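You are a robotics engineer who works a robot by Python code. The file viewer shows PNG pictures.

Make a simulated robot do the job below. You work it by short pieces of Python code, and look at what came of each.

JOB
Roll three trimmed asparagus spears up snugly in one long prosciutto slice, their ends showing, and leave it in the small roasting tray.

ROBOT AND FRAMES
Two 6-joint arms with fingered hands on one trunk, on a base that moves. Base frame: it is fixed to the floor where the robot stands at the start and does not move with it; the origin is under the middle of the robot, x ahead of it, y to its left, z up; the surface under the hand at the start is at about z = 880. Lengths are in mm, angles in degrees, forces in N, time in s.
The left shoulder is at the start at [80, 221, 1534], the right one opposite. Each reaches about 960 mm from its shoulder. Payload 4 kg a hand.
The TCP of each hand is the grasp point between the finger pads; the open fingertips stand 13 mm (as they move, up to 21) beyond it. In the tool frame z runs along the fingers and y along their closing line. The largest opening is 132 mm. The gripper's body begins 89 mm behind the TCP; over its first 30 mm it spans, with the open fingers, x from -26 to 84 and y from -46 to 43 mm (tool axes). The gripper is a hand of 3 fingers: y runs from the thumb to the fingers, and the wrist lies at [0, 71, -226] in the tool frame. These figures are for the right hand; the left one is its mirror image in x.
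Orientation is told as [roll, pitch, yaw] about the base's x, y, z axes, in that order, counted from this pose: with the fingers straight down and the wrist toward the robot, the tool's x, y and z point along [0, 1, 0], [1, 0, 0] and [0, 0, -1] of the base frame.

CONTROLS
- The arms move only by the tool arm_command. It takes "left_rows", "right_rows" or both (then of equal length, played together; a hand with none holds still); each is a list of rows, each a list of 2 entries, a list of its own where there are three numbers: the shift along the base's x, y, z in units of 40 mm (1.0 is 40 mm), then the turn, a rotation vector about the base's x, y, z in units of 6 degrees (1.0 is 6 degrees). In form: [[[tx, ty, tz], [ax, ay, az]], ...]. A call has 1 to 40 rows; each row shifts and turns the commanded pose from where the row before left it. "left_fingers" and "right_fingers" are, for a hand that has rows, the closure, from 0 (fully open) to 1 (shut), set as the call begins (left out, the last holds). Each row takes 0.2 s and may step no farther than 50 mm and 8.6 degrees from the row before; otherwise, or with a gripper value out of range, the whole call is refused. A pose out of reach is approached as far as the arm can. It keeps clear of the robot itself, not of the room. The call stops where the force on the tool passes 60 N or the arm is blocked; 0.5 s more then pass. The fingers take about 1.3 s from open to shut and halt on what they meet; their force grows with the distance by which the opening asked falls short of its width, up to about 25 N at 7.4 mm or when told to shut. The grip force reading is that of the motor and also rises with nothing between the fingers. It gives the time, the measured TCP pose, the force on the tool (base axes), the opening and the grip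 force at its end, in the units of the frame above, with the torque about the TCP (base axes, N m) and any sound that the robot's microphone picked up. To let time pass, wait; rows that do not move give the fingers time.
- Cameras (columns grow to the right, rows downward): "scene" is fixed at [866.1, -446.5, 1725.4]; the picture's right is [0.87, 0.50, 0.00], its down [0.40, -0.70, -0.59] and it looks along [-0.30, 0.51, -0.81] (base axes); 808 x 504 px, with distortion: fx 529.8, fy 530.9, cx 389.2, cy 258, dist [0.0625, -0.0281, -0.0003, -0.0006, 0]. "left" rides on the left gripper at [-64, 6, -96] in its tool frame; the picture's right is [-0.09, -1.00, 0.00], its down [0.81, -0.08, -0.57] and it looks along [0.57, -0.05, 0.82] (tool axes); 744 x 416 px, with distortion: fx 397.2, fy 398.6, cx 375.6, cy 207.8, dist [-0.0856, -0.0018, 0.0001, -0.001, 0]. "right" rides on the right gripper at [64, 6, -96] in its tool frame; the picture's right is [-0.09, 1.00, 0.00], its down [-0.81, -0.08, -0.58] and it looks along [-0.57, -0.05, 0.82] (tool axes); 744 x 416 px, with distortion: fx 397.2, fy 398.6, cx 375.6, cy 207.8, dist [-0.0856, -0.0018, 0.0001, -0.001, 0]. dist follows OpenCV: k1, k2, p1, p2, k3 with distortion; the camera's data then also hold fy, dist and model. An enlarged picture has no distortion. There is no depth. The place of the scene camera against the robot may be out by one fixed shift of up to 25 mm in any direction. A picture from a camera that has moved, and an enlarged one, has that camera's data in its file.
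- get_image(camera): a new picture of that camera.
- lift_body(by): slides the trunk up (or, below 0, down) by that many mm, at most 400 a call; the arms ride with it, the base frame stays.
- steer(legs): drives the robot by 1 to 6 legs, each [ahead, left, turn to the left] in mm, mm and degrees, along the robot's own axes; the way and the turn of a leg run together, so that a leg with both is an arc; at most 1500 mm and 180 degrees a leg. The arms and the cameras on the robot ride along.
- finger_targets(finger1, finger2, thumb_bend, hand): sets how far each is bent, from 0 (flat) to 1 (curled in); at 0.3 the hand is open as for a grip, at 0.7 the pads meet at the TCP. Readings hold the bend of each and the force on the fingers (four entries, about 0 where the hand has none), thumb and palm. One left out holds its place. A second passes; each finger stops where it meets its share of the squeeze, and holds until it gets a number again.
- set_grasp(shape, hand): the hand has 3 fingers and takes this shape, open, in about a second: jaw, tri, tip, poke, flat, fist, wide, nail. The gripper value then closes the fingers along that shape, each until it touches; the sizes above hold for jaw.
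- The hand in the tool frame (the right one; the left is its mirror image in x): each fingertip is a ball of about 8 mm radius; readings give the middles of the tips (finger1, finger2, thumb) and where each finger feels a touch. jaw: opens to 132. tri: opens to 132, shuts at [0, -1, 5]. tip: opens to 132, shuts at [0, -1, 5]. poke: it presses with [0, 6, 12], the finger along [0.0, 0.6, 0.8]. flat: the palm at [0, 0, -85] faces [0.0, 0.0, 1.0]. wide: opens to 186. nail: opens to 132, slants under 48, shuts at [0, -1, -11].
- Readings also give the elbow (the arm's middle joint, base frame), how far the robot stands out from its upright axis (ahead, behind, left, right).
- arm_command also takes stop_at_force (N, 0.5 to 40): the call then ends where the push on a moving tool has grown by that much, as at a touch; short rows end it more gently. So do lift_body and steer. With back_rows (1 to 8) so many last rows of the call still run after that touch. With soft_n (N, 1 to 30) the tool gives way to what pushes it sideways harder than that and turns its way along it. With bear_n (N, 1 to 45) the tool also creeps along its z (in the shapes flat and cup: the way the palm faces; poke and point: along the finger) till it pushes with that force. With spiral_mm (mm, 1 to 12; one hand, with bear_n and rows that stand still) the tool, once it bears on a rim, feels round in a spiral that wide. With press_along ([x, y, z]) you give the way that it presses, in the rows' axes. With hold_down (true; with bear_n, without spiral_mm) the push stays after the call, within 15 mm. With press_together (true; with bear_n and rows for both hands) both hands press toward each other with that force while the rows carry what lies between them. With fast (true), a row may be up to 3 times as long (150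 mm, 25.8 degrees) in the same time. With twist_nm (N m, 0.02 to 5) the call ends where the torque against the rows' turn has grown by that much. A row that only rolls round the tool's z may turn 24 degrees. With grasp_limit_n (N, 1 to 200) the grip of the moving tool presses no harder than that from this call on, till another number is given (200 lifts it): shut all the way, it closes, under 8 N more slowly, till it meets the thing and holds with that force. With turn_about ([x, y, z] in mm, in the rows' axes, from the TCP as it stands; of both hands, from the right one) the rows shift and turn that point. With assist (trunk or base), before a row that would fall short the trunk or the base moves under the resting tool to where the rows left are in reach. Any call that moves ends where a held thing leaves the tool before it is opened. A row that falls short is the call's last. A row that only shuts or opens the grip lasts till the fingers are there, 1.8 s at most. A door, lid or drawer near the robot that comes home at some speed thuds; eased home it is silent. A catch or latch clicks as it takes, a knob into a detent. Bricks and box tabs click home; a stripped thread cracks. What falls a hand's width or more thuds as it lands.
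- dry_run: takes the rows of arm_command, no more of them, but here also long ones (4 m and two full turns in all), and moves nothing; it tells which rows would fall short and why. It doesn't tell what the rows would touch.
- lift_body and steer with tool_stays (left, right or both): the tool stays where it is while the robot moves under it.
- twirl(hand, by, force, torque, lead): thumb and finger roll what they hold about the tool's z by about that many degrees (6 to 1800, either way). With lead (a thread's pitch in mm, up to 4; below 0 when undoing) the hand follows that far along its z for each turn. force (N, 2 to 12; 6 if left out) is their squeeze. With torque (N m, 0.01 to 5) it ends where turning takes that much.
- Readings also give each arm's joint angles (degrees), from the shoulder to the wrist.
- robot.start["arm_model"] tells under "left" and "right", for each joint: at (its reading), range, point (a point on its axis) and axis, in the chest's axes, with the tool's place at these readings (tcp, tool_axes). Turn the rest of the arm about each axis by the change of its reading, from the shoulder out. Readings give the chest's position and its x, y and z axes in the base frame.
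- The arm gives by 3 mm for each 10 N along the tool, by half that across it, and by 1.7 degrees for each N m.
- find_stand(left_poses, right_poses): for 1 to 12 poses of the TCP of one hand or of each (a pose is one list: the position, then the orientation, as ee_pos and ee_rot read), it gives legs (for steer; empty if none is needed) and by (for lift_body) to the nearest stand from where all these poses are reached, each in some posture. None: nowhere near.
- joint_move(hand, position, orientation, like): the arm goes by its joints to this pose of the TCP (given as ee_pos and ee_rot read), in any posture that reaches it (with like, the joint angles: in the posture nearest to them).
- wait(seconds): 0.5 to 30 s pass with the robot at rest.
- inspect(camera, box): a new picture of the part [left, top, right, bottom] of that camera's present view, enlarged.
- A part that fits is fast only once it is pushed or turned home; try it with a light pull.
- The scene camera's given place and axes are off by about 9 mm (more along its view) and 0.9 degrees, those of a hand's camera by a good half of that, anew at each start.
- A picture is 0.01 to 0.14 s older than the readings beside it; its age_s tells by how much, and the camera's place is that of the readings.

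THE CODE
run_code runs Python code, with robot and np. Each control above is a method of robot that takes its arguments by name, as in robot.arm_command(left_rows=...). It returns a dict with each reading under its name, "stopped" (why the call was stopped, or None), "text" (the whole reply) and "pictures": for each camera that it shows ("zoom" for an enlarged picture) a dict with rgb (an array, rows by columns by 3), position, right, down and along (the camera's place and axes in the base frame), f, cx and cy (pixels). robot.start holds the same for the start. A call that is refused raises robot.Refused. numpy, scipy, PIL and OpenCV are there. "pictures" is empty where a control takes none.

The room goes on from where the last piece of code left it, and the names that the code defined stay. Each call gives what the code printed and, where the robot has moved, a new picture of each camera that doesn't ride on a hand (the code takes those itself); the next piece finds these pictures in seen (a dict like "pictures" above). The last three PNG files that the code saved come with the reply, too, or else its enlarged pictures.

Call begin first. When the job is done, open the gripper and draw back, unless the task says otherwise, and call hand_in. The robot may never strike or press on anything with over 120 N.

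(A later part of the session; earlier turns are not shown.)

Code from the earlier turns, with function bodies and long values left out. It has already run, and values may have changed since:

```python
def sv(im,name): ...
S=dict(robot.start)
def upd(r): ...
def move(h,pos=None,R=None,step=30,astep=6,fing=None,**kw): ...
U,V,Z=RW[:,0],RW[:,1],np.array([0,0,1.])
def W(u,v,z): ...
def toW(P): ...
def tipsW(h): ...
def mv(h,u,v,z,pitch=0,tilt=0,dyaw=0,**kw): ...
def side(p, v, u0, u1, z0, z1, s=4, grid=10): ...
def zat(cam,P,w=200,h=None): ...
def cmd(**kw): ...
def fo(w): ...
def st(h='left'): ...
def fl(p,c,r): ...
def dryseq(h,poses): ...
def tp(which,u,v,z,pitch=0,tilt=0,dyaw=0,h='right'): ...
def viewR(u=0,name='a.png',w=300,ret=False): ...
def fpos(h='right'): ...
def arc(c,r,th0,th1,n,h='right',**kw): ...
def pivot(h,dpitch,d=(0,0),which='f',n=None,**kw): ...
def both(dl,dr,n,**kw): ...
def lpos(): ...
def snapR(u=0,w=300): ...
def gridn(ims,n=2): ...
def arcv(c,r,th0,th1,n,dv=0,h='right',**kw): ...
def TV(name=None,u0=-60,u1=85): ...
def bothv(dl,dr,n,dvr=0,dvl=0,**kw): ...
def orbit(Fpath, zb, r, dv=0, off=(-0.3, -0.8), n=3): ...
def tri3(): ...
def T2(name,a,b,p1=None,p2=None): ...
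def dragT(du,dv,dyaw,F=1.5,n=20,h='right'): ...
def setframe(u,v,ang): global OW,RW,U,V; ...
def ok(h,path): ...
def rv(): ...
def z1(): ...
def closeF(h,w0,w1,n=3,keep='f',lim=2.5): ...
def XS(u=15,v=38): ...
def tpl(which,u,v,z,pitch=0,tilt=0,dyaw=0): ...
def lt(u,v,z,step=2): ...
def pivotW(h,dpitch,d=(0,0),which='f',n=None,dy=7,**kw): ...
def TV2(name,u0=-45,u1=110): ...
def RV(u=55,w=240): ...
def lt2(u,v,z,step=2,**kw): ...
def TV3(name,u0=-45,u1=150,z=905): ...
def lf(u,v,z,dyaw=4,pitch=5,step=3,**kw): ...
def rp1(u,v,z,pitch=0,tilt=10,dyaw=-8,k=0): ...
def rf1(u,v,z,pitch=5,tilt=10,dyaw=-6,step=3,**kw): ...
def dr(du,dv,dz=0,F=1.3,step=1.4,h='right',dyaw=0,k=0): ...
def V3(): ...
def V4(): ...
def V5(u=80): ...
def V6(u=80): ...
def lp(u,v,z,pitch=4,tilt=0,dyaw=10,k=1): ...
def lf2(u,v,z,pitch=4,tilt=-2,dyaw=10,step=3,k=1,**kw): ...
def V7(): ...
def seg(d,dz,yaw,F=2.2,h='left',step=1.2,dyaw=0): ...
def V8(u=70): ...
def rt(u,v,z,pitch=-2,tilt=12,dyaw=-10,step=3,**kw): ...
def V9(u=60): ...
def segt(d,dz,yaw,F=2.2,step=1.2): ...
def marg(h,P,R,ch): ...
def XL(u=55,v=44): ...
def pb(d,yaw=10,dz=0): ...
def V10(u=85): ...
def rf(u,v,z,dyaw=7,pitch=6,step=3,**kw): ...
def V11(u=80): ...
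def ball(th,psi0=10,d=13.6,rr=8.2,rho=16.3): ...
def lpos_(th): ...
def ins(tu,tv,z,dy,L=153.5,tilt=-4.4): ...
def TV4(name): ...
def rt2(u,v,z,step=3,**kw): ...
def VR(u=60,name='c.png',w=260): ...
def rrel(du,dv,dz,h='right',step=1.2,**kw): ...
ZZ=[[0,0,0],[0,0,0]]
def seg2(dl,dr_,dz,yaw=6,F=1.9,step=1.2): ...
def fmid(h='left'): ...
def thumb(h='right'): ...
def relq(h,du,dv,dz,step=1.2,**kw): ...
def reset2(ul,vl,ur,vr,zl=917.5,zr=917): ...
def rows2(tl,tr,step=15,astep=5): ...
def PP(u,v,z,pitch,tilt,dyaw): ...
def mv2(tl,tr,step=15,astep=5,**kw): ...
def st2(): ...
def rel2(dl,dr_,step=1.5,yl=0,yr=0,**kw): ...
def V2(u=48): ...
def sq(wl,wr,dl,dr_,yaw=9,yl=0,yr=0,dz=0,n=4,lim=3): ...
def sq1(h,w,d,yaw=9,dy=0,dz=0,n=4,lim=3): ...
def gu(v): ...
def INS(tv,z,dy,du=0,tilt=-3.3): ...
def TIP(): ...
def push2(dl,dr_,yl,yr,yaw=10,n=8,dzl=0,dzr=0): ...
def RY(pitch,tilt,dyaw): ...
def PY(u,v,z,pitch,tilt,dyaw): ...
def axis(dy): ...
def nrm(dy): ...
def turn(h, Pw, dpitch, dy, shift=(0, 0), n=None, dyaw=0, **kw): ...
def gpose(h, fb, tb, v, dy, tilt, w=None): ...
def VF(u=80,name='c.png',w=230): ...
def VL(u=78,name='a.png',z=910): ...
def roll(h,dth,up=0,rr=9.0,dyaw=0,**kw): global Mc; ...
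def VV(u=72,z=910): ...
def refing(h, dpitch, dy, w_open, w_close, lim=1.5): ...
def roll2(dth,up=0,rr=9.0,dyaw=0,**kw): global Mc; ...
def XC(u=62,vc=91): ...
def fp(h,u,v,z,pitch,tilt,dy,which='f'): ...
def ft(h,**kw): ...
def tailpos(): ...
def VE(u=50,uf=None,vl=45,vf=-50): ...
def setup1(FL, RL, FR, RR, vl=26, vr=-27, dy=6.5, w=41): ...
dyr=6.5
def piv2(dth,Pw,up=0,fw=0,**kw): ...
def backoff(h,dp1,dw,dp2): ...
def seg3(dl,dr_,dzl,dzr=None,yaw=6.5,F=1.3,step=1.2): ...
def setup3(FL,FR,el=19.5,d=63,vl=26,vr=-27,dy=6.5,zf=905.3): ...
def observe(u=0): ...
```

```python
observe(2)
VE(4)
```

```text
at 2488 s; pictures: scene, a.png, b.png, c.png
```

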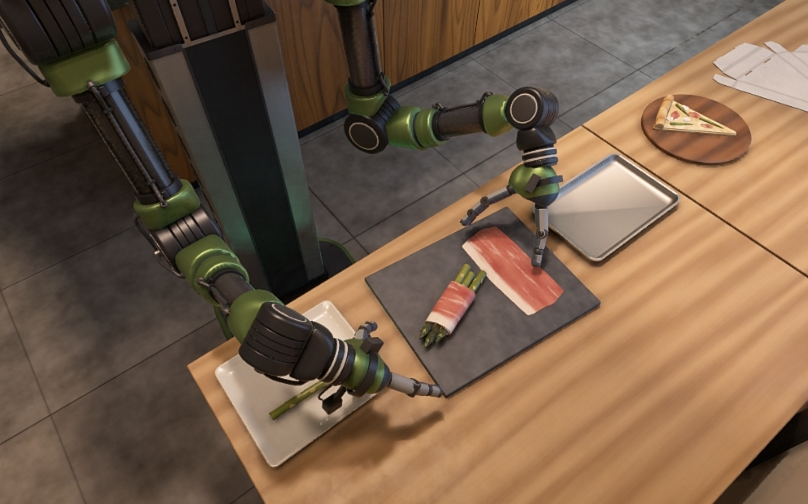

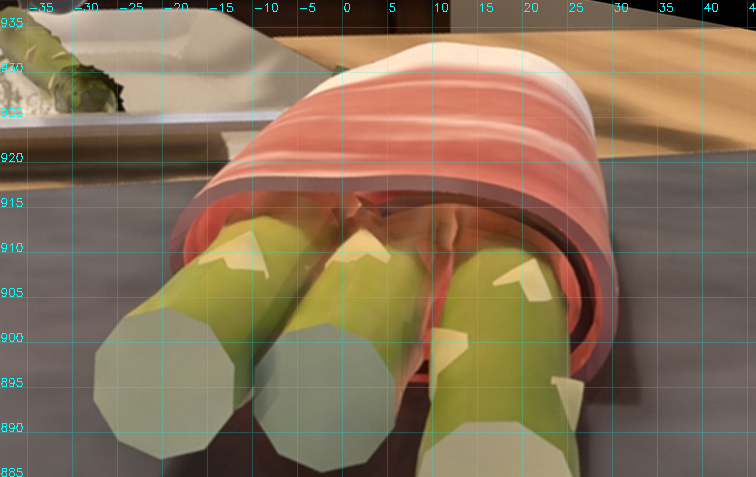

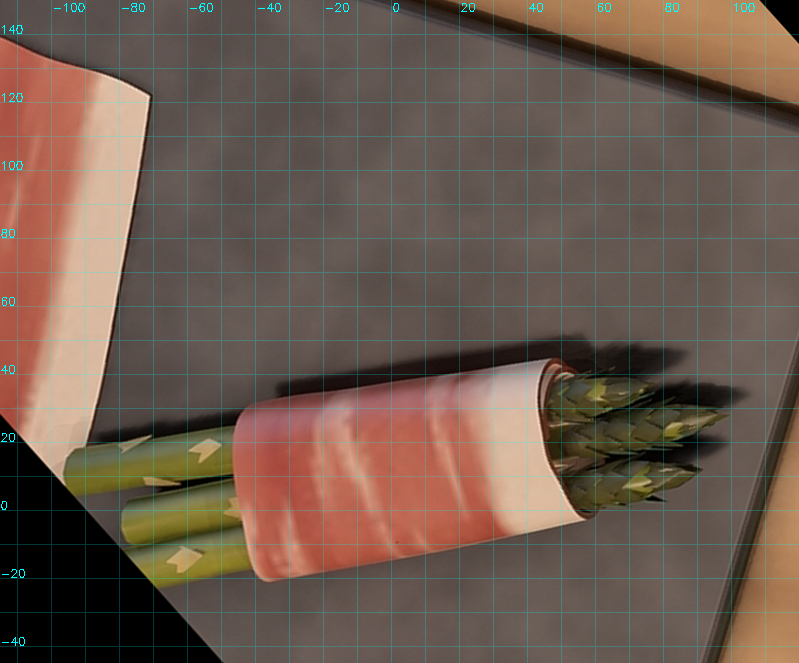

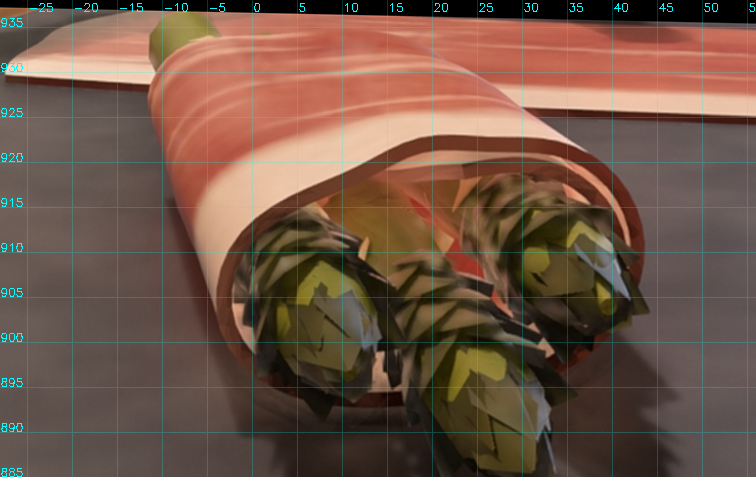

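```python
mv('left',0,160,978,0,-42,9,fing=fo(52)); mv('left',25,60,978,3,-10,10)
move('left',*fp('left',-4,-3,948,3,0,10),step=8,astep=5,stop_at_force=3)
move('left',*fp('left',-4,-3,931,3,0,10),step=3,astep=5,stop_at_force=2.5)
r=cmd(left_rows=[ZZ]*9,bear_n=1.3,press_along=[0,0,-1]); st('left')
def bk(d,dz=0,F=1.3,yaw=10,h='left',step=1.3,dyaw=0):
    a=np.radians(yaw); return dr(d*np.cos(a),d*np.sin(a),dz,F=F,step=step,h=h,k=None,dyaw=dyaw)
def RC(u,name='c.png',vf=-50):
    pr=zat('right',W(u,vf,908),220); sv(side(pr,vf,u-48,u+42,885,938,s=9,grid=5),name)
bk(15)
RC(22); VL(12)
```

```text
left thumb [ 63.9   9.5 923.7] fing [ -4.5  -2.9 926.3] w 52.7 gf 0.1 F [-0.3  0.3  0. ] ff [0.0, 0.0, 0.0]
[[6.6, 12.1, 923.0], [9.9, -11.5, 923.7]] F [-0.6 -0.3  1.5]
at 2500 s; pictures: scene, c.png, a.png
```

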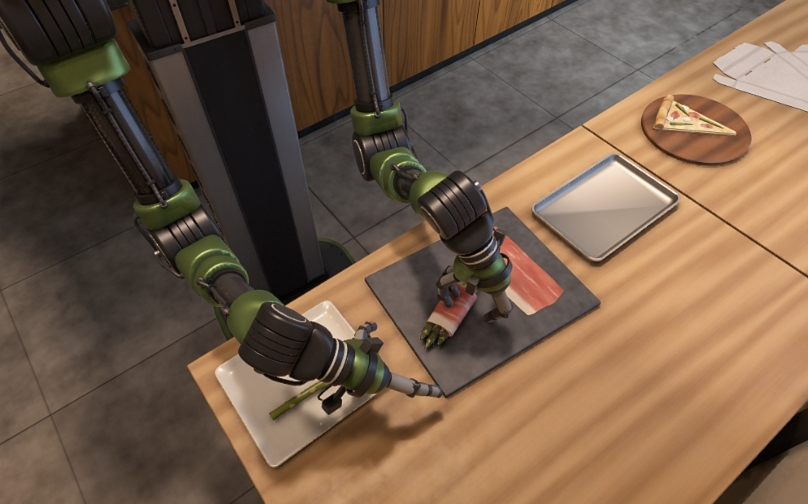

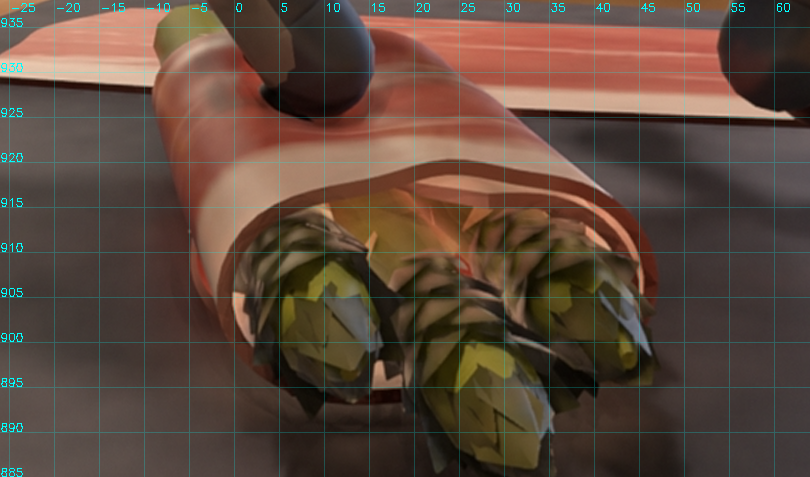

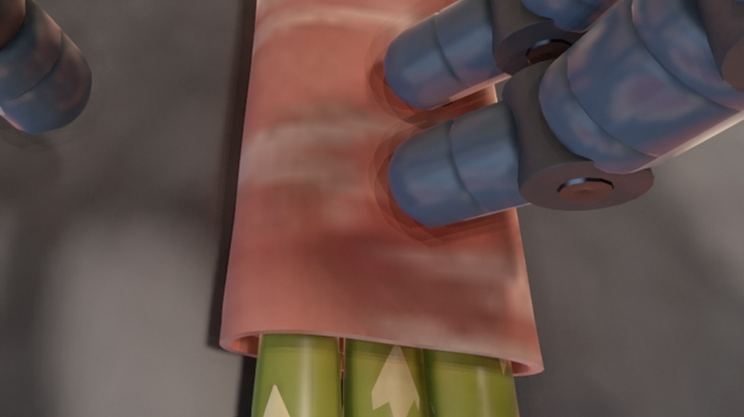

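```python
bk(16,dz=-1,F=2.2)
RC(27); VL(20)
```

```text
[[23.3, 15.7, 920.6], [27.3, -7.9, 921.9]] F [-0.2 -0.   3.1]
at 2504 s; pictures: scene, c.png, a.png
```

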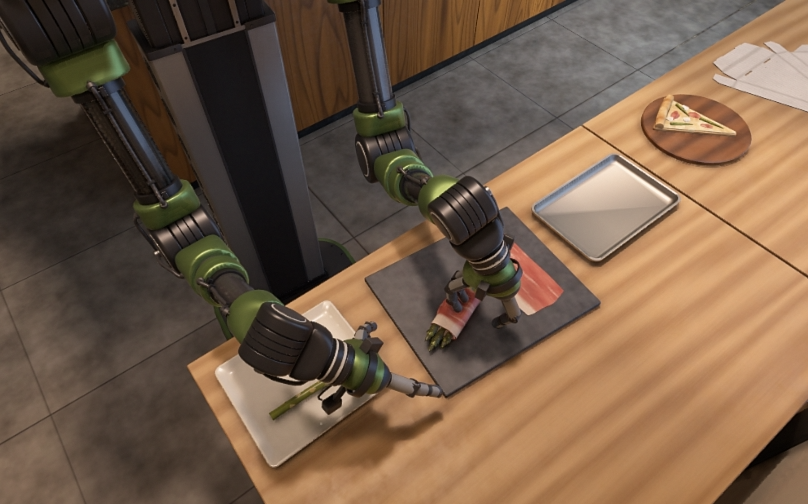

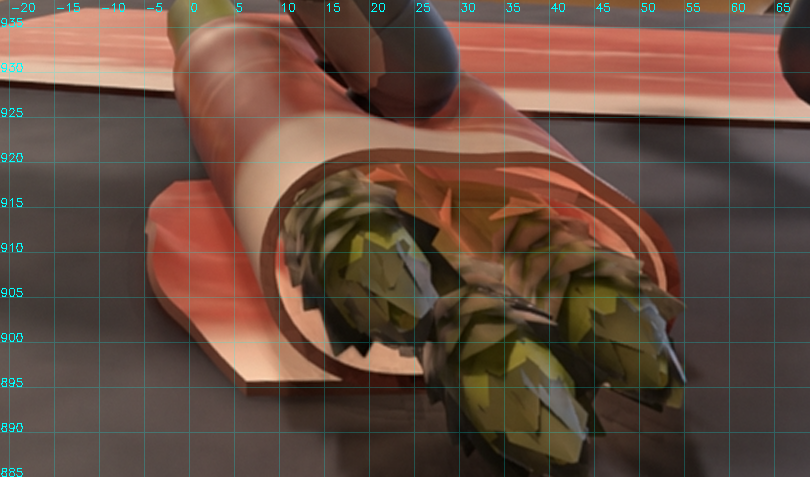

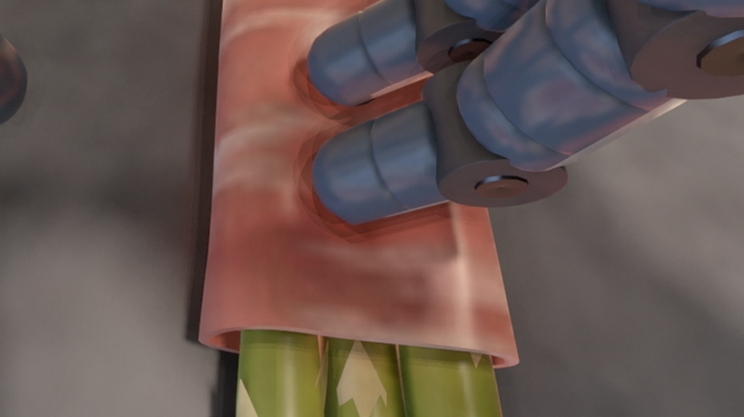

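```python
bk(16,dz=0,F=2.0)
RC(35); VL(30)
```

```text
[[38.3, 17.5, 922.0], [41.2, -6.5, 921.2]] F [-0.7 -0.5  2.1]
at 2511 s; pictures: scene, c.png, a.png
```

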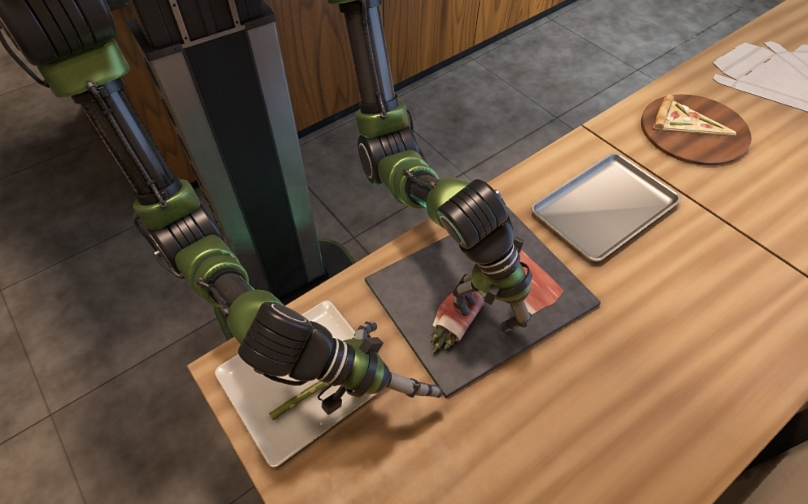

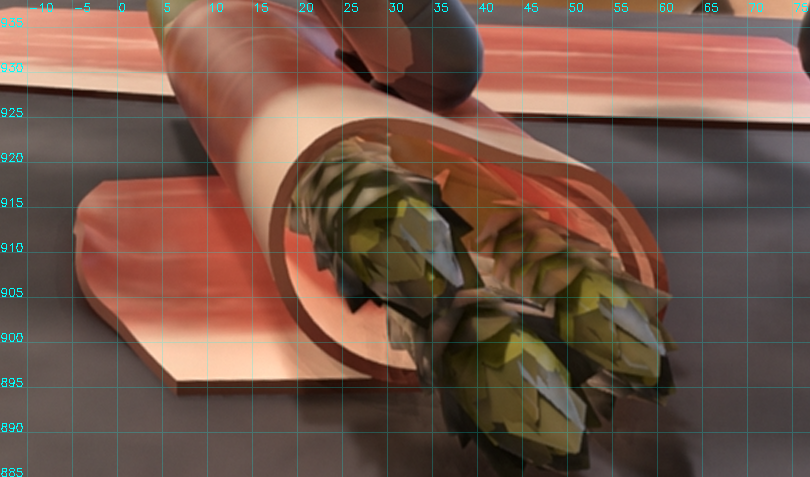

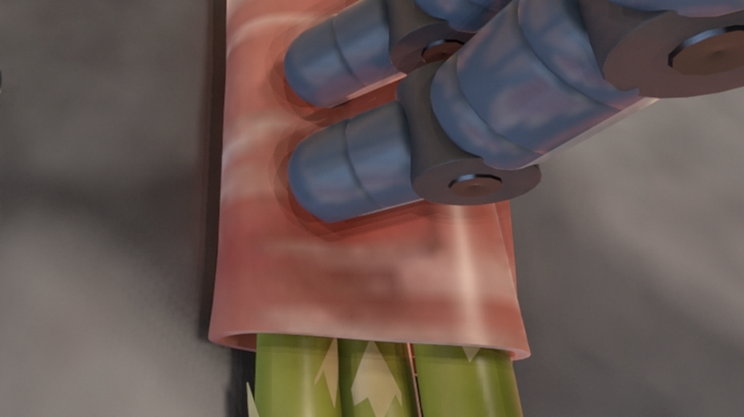

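```python
bk(5,dz=0,F=2.0)
relq('left',0,0,20,4); 
RC(37); VL(30); st('left')
```

```text
[[43.0, 19.1, 923.3], [47.0, -5.1, 922.5]] F [-0.  -1.3  2. ]
left thumb [113.4  19.4 938.8] fing [ 45.6   7.2 941.4] w 52.2 gf 0.0 F [ 0.2 -0.8  0.4] ff [0.0, 0.0, 0.0]
at 2513 s; pictures: scene, c.png, a.png
```

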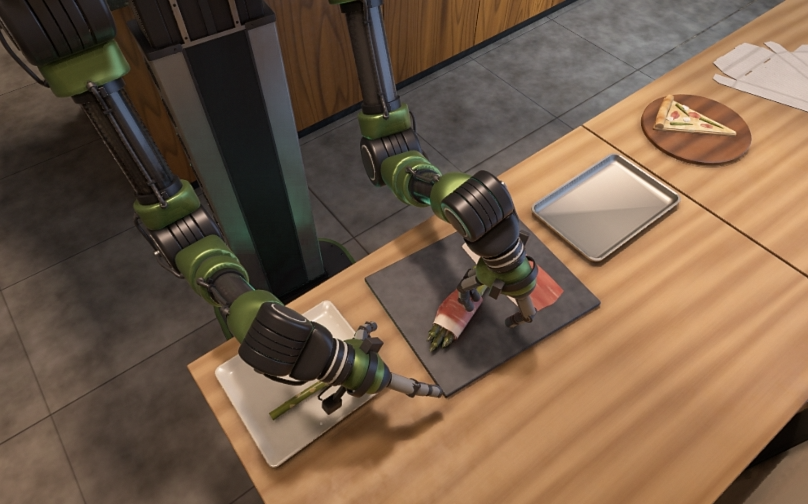

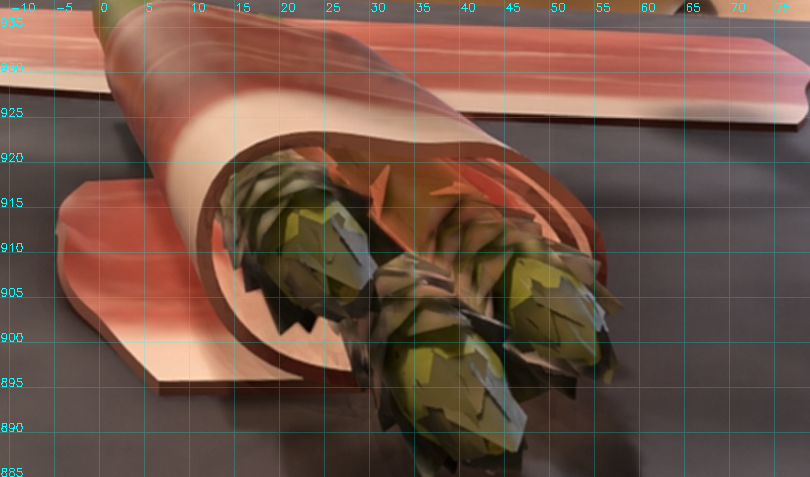

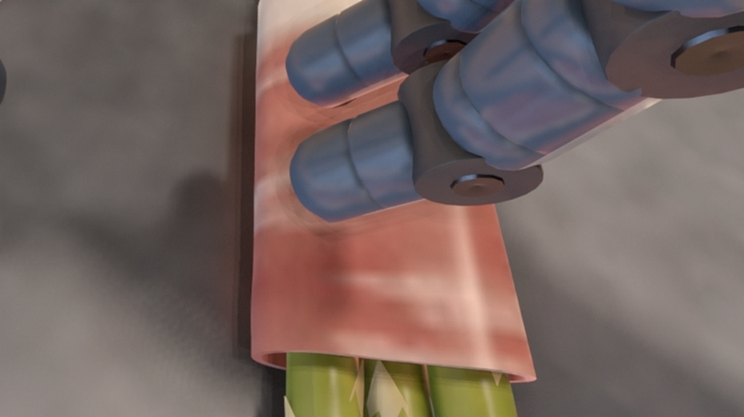

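```python
move('left',*fp('left',-12,-4,941,3,0,10),step=8,astep=5)
move('left',*fp('left',-12,-4,912,3,0,10),step=3,astep=5,stop_at_force=2.5)
move('left',*fp('left',-4,-3,912,3,0,10),step=1.5,astep=5,stop_at_force=2.5)
move('left',*fp('left',10,0,917,3,0,10),step=1.5,astep=5,stop_at_force=3); st('left')
RC(40); VL(30)
```

```text
left thumb [ 77.9  10.2 914.8] fing [ 10.2  -1.3 917.1] w 52.0 gf 0.0 F [ 0.1 -0.1 -0.2] ff [0.0, 0.0, 0.0]
at 2523 s; pictures: scene, c.png, a.png
```

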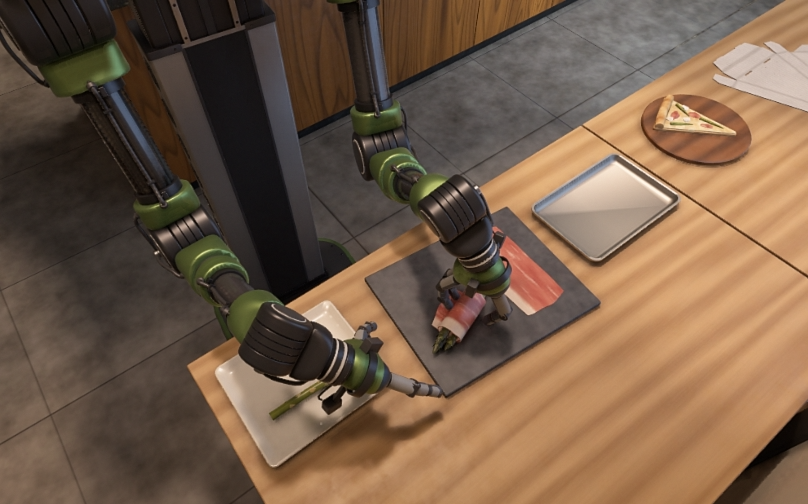

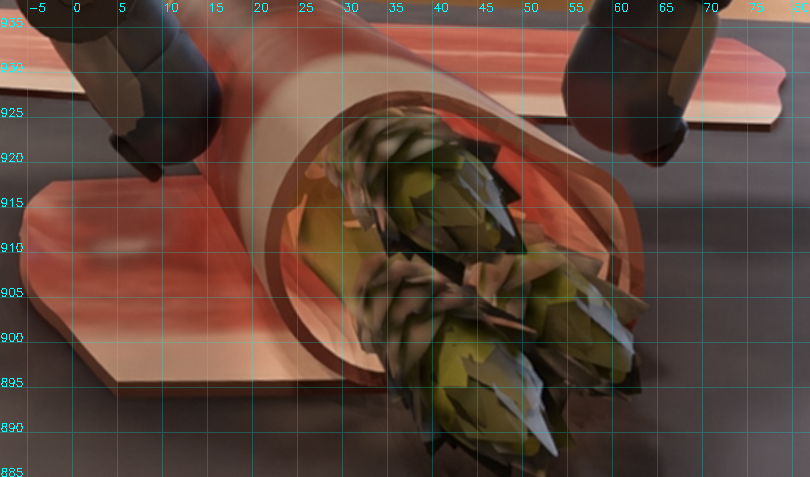

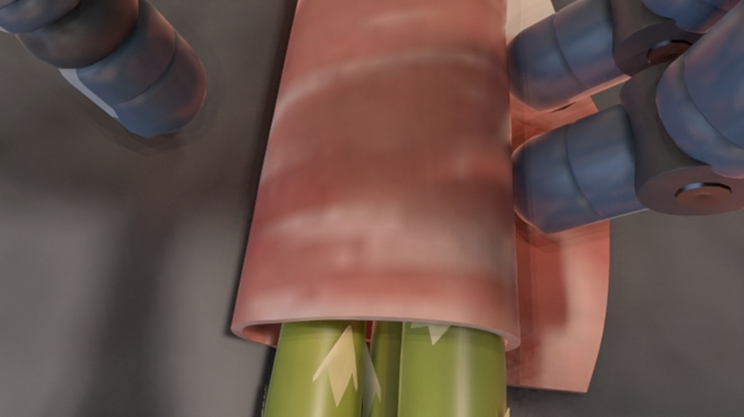

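```python
move('left',*fp('left',21,1,919,3,0,10),step=1.5,astep=5,stop_at_force=3); st('left')
RC(45); VL(38)
```

```text
left thumb [ 89.   13.1 916.2] fing [ 21.3   1.5 918.5] w 52.0 gf 0.1 F [-0.5 -0.5  0.1] ff [0.0, 0.0, 0.0]
at 2526 s; pictures: scene, c.png, a.png
```

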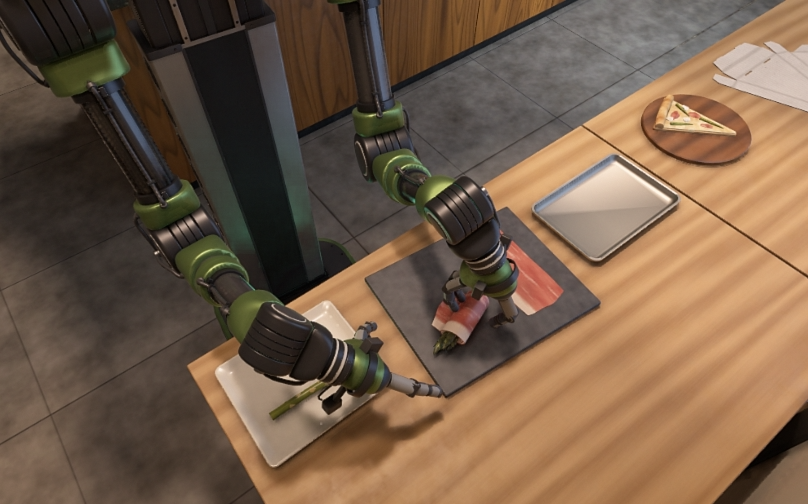

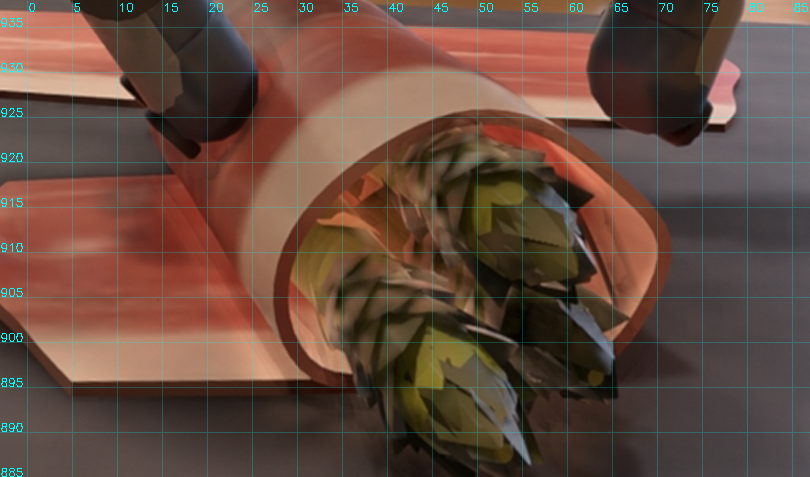

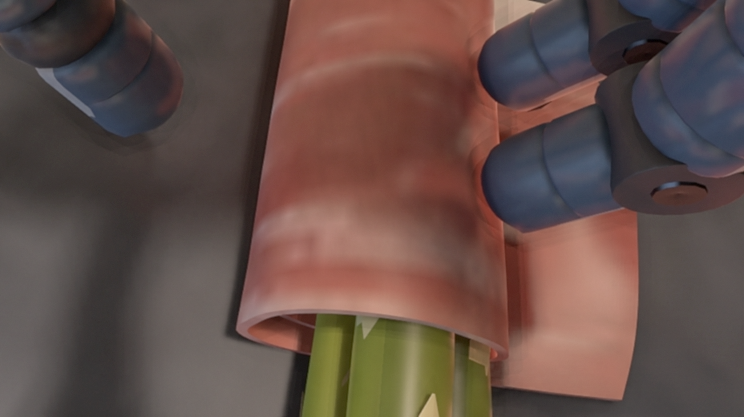

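```python
move('left',*fp('left',34,3,922.5,3,0,10),step=1.5,astep=5,stop_at_force=3); st('left')
RC(52); VL(46)
```

```text
left thumb [100.   14.2 919.8] fing [ 32.3   2.7 922.1] w 52.0 gf 0.0 F [-0.3 -0.3 -0.6] ff [0.0, 0.0, 0.0]
at 2530 s; pictures: scene, c.png, a.png
```

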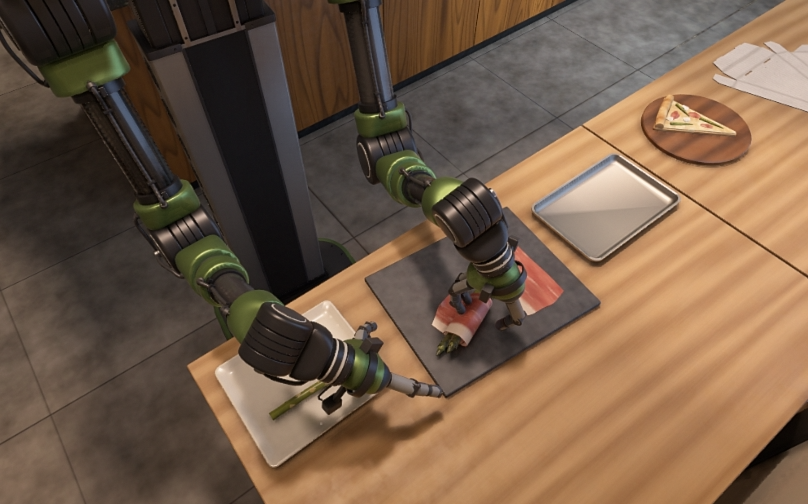

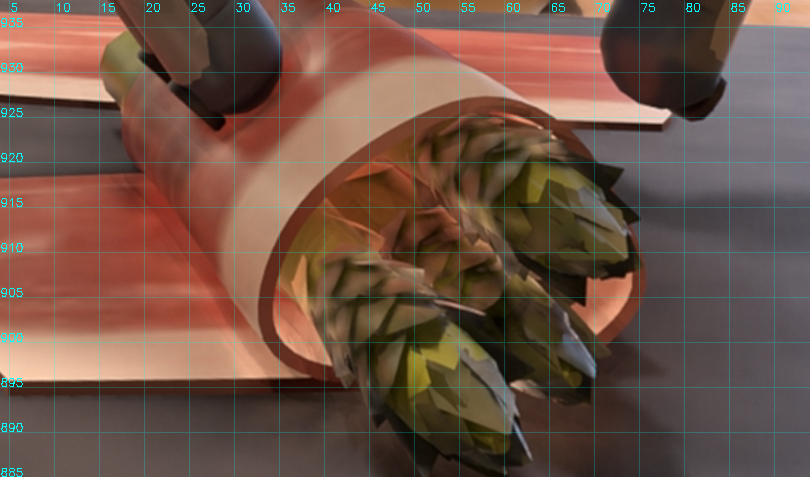

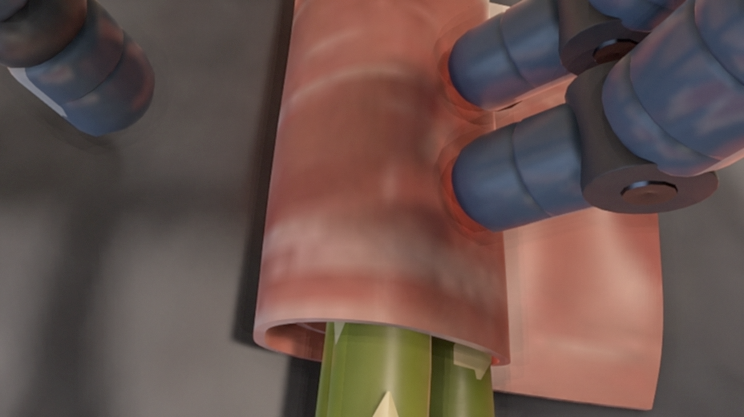

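```python
move('left',*fp('left',47,5,923,3,0,9),step=1.5,astep=5,stop_at_force=3); st('left')
RC(60); VL(54)
```

```text
left thumb [117.4  16.4 920.6] fing [ 49.6   5.4 923.1] w 52.1 gf 0.1 F [-0.4  0.2 -0.3] ff [0.0, 0.0, 0.0]
at 2532 s; pictures: scene, c.png, a.png
```

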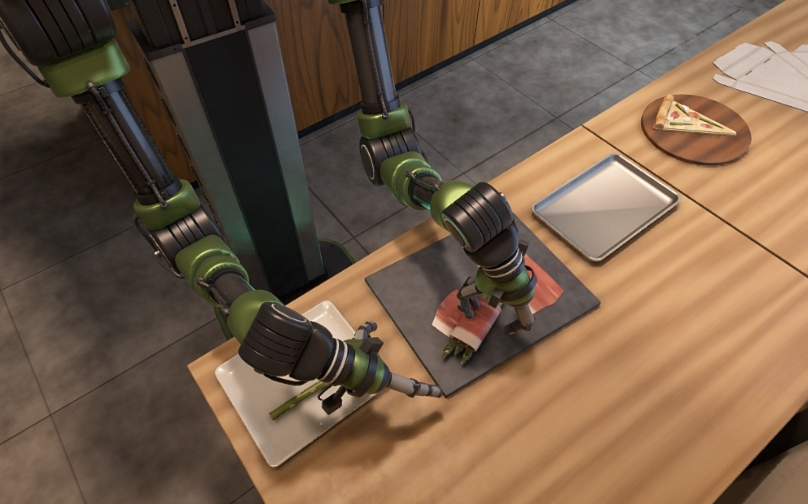

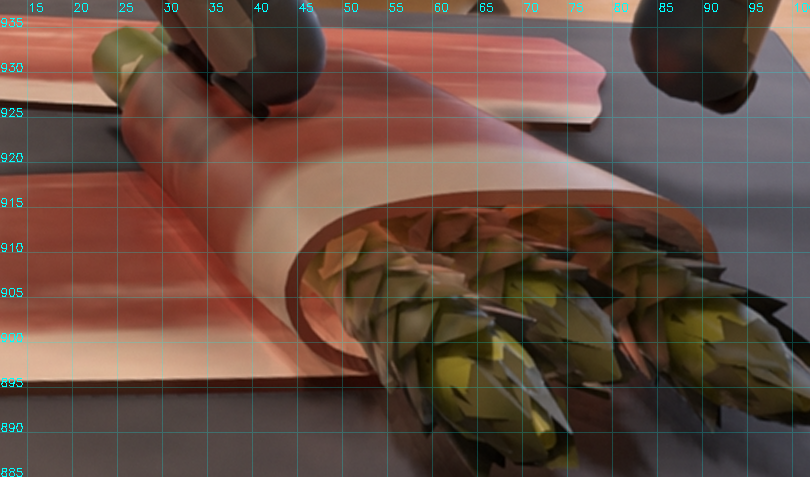

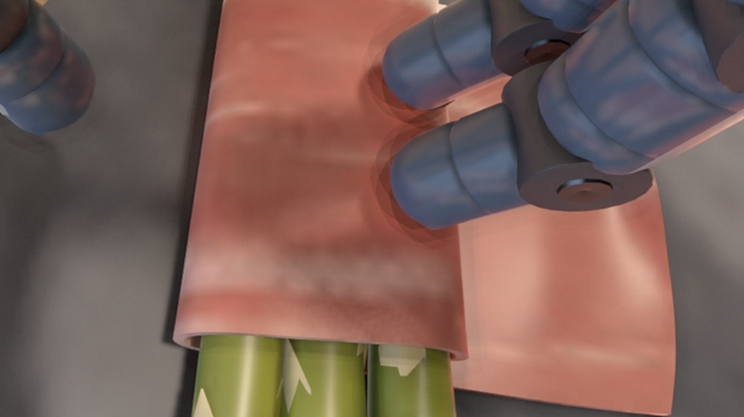

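```python
relq('left',0,0,28,5)
mv('left',50,70,978,0,-15,9,fing=0); mv('left',35,160,978,0,-42,9); mv('left',35,165,930,0,-42,9)
mv('right',55,-158,936,-6,40,-2)
VE(56,68)
```

```text
at 2539 s; pictures: scene, a.png, b.png, c.png
```

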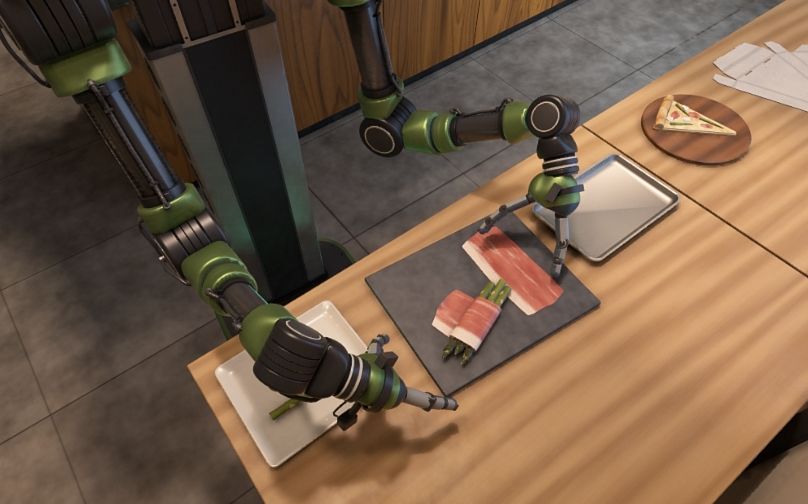

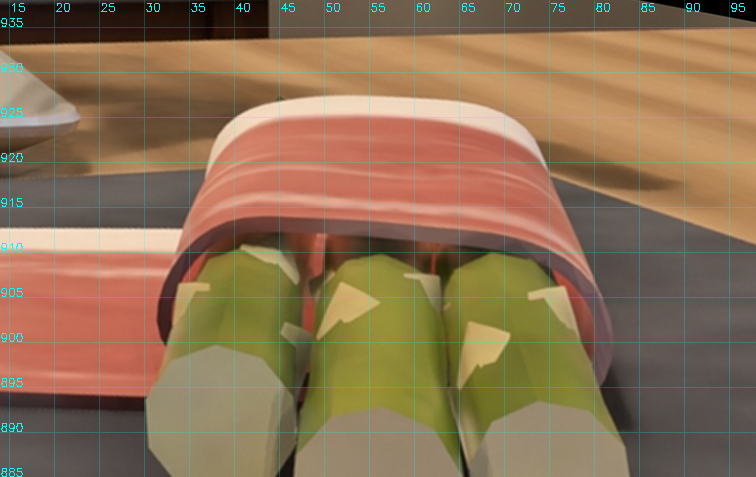

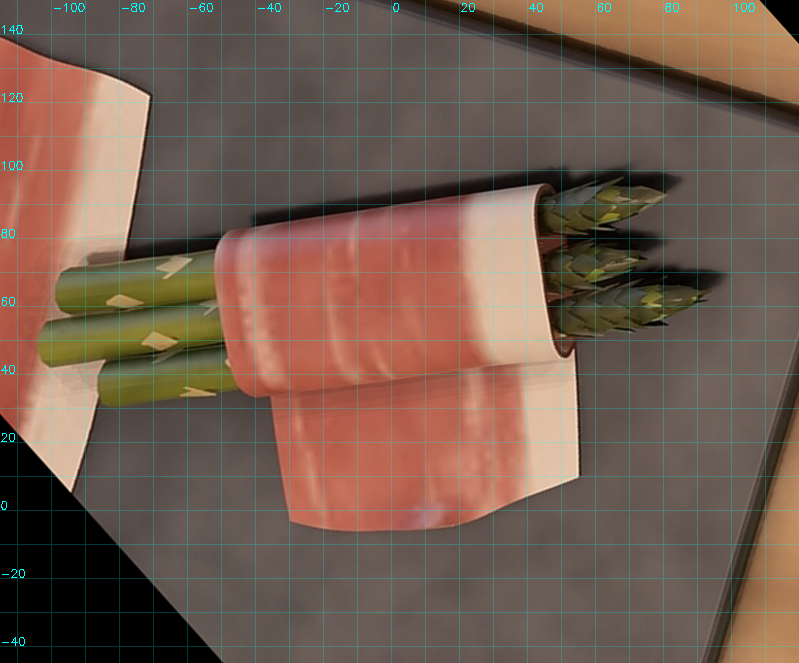

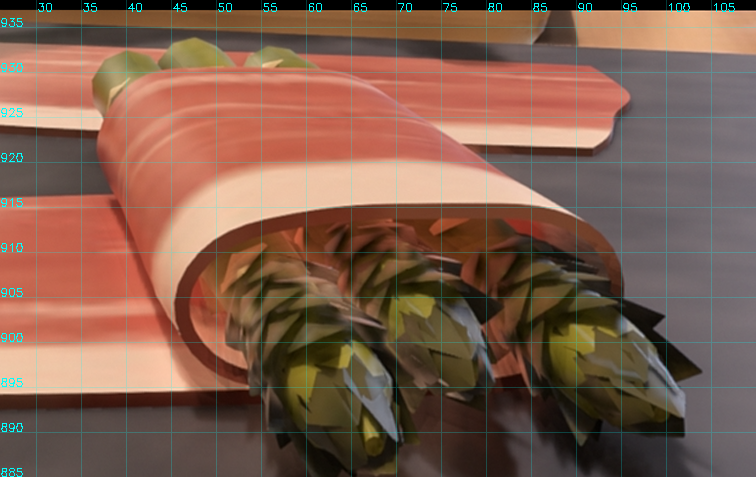

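```python
mv('left',35,165,978,0,-42,9,fing=fo(58)); mv('left',60,70,978,0,-10,8)
print(S['left_fingertips'])
P,R,p=gpose('left',(26.5,905),(102.5,904),0,7.5,0); print(toW(P),p)
move('left',P+Z*45,R,step=12,astep=5); move('left',P+Z*14,R,step=5,astep=5,stop_at_force=2.5); st('left')
RC(68); VL(62)
```

```text
[[-12.4, 36.7, 5.3], [12.4, 35.8, 4.9], [-0.5, -39.1, 3.7]]
[ 64.3  -0.  909.2] 3.4257129263433552
left thumb [104.8   6.2 917. ] fing [ 30.2  -4.  919.9] w 58.7 gf 0.0 F [-0.1 -0.2  0.5] ff [0.1, 0.0, 0.1]
at 2546 s; pictures: scene, c.png, a.png
```

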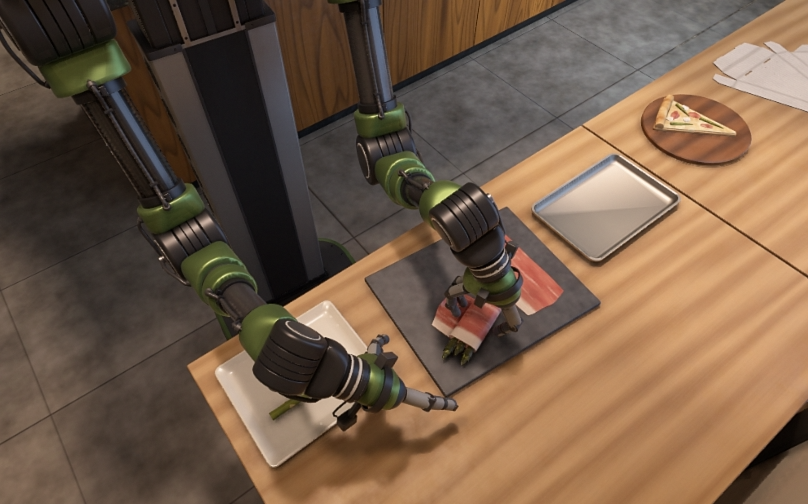

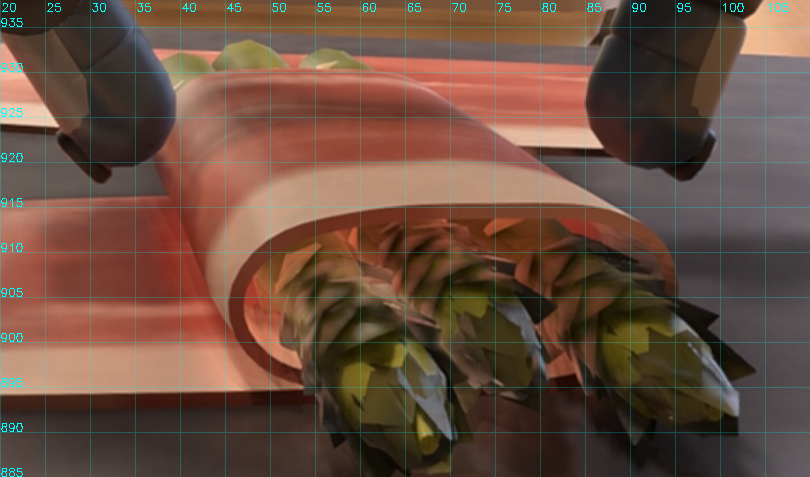

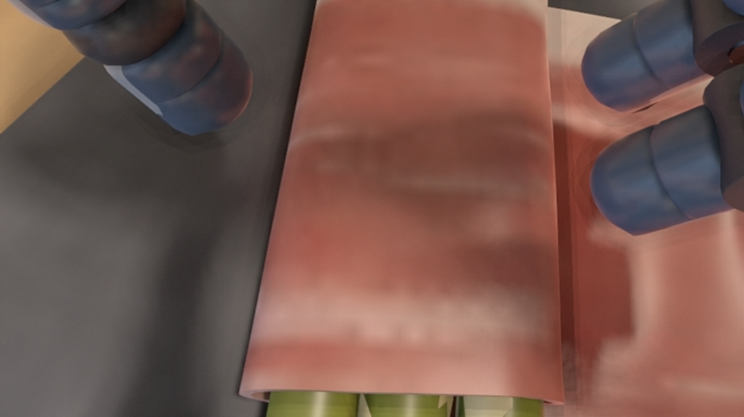

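```python
relq('left',-3.5,8,-6,3); turn('left',fmid('left'),-1.5,7.5)
z=tipsW('left')[:2,2].min(); relq('left',0,0,904.6-z,1.2,stop_at_force=2.0); st('left'); print(tipsW('left').round(1))
sq1('left',47,0,yaw=7.5,lim=1.5,n=6); st('left'); print(tipsW('left').round(1), S['left_finger forces'])
RC(68); VL(62)
```

```text
left thumb [101.   14.2 902.4] fing [ 26.3   4.1 903.3] w 58.7 gf 0.0 F [0.6 0.3 0. ] ff [0.0, 0.0, 0.1]
[[ 24.3  16.3 903.2]
 [ 28.3  -8.2 903.5]
 [101.   14.2 902.4]]
left thumb [ 95.2  12.6 901.5] fing [ 30.4   5.1 903.5] w 47.2 gf 0.1 F [-0.4  0.   0.3] ff [0.0, 0.0, 0.0]
[[ 28.9  17.1 903.3]
 [ 31.8  -7.  903.7]
 [ 95.2  12.6 901.5]] [0.0, 0.0, 0.0, 0.0, 0.0, 0.0]
at 2552 s; pictures: scene, c.png, a.png
```

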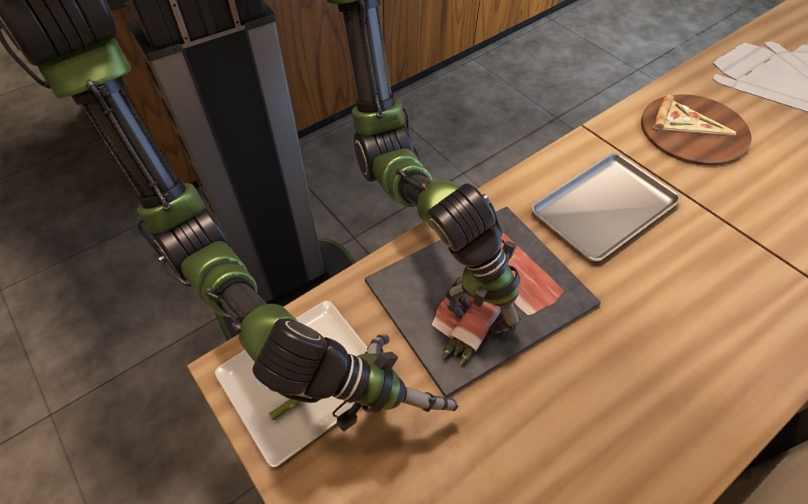

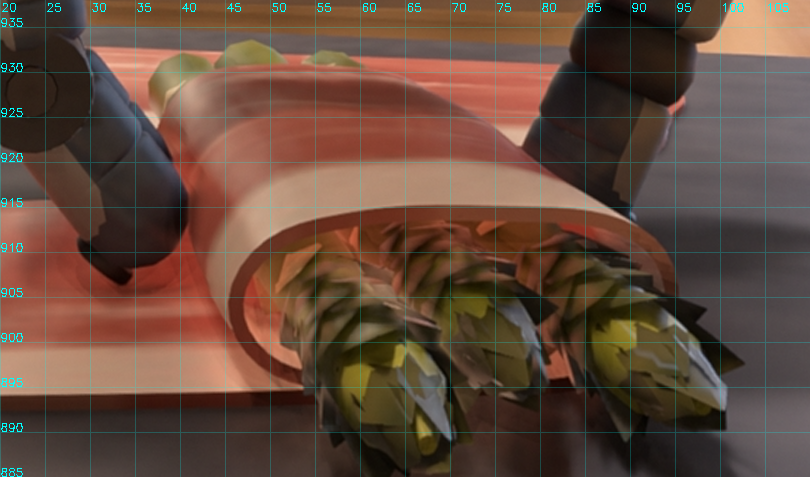

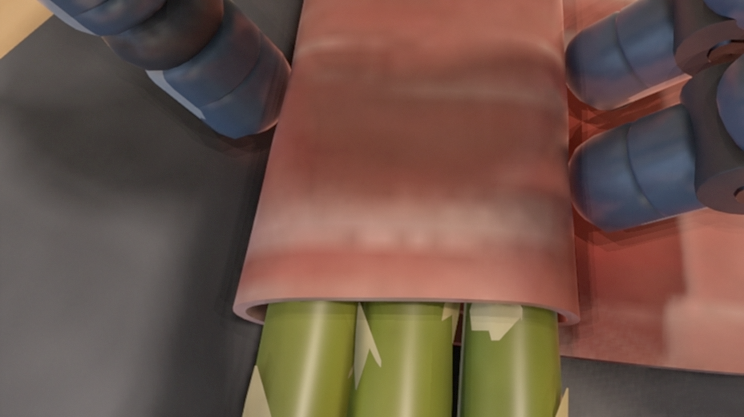

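```python
sq1('left',41,0,yaw=7.5,dz=1.2,lim=1.5,n=7); st('left'); print(tipsW('left').round(1), S['left_finger forces'],S['left_bend'])
RC(68); VL(62)
```

```text
left thumb [ 93.6  12.  903.6] fing [ 31.1   4.6 905.3] w 46.0 gf 1.2 F [-1.4  0.6  0. ] ff [0.0, 0.0, 0.0]
[[ 29.6  16.7 905.1]
 [ 32.5  -7.5 905.5]
 [ 93.6  12.  903.6]] [0.0, 0.0, 0.1, 0.0, 0.0, 0.0] [0.56, 0.56, 0.56]
at 2554 s; pictures: scene, c.png, a.png
```

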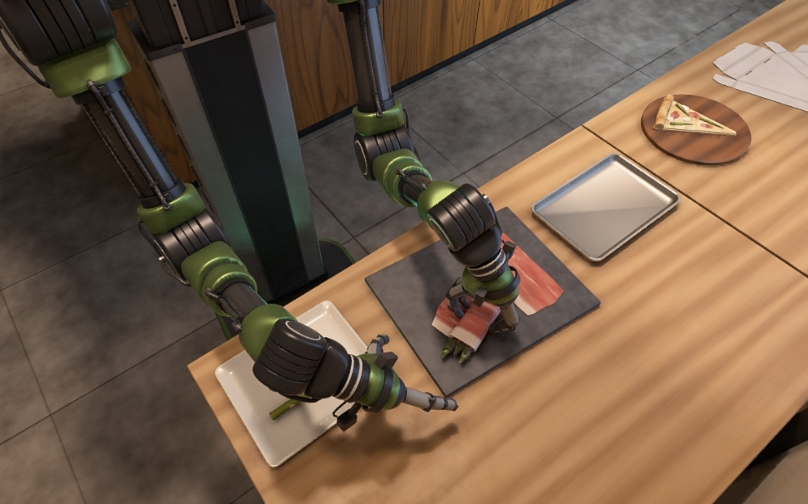

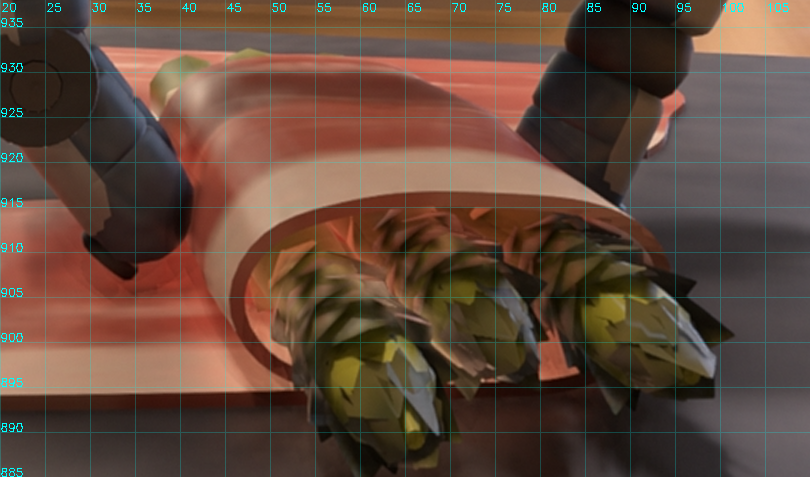

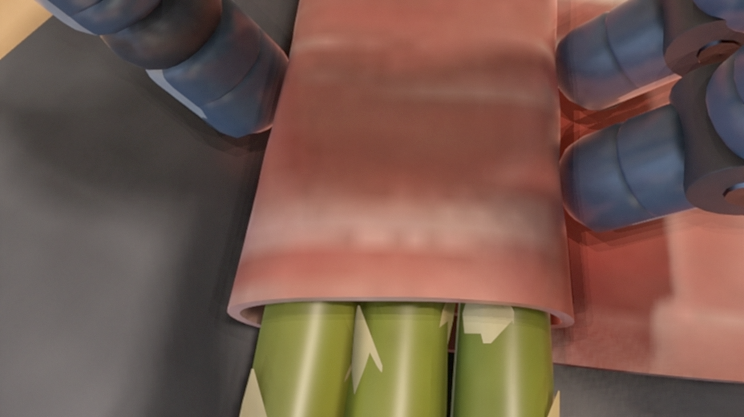

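```python
turn('left',thumb('left'),6,7.5,n=6); cmd(left_rows=[ZZ]*3); st('left'); print(tipsW('left').round(1), S['left_finger forces'],S['left_bend'])
RC(68); VL(62)
```

```text
left thumb [ 93.7  12.2 904. ] fing [ 33.    4.8 912.2] w 45.4 gf 1.3 F [ 0.3  0.2 -0.9] ff [0.0, 0.0, 0.0]
[[ 31.7  16.6 912.7]
 [ 34.4  -7.1 911.8]
 [ 93.7  12.2 904. ]] [0.0, 0.0, 0.0, 0.0, 0.0, 0.0] [0.56, 0.56, 0.56]
at 2559 s; pictures: scene, c.png, a.png
```

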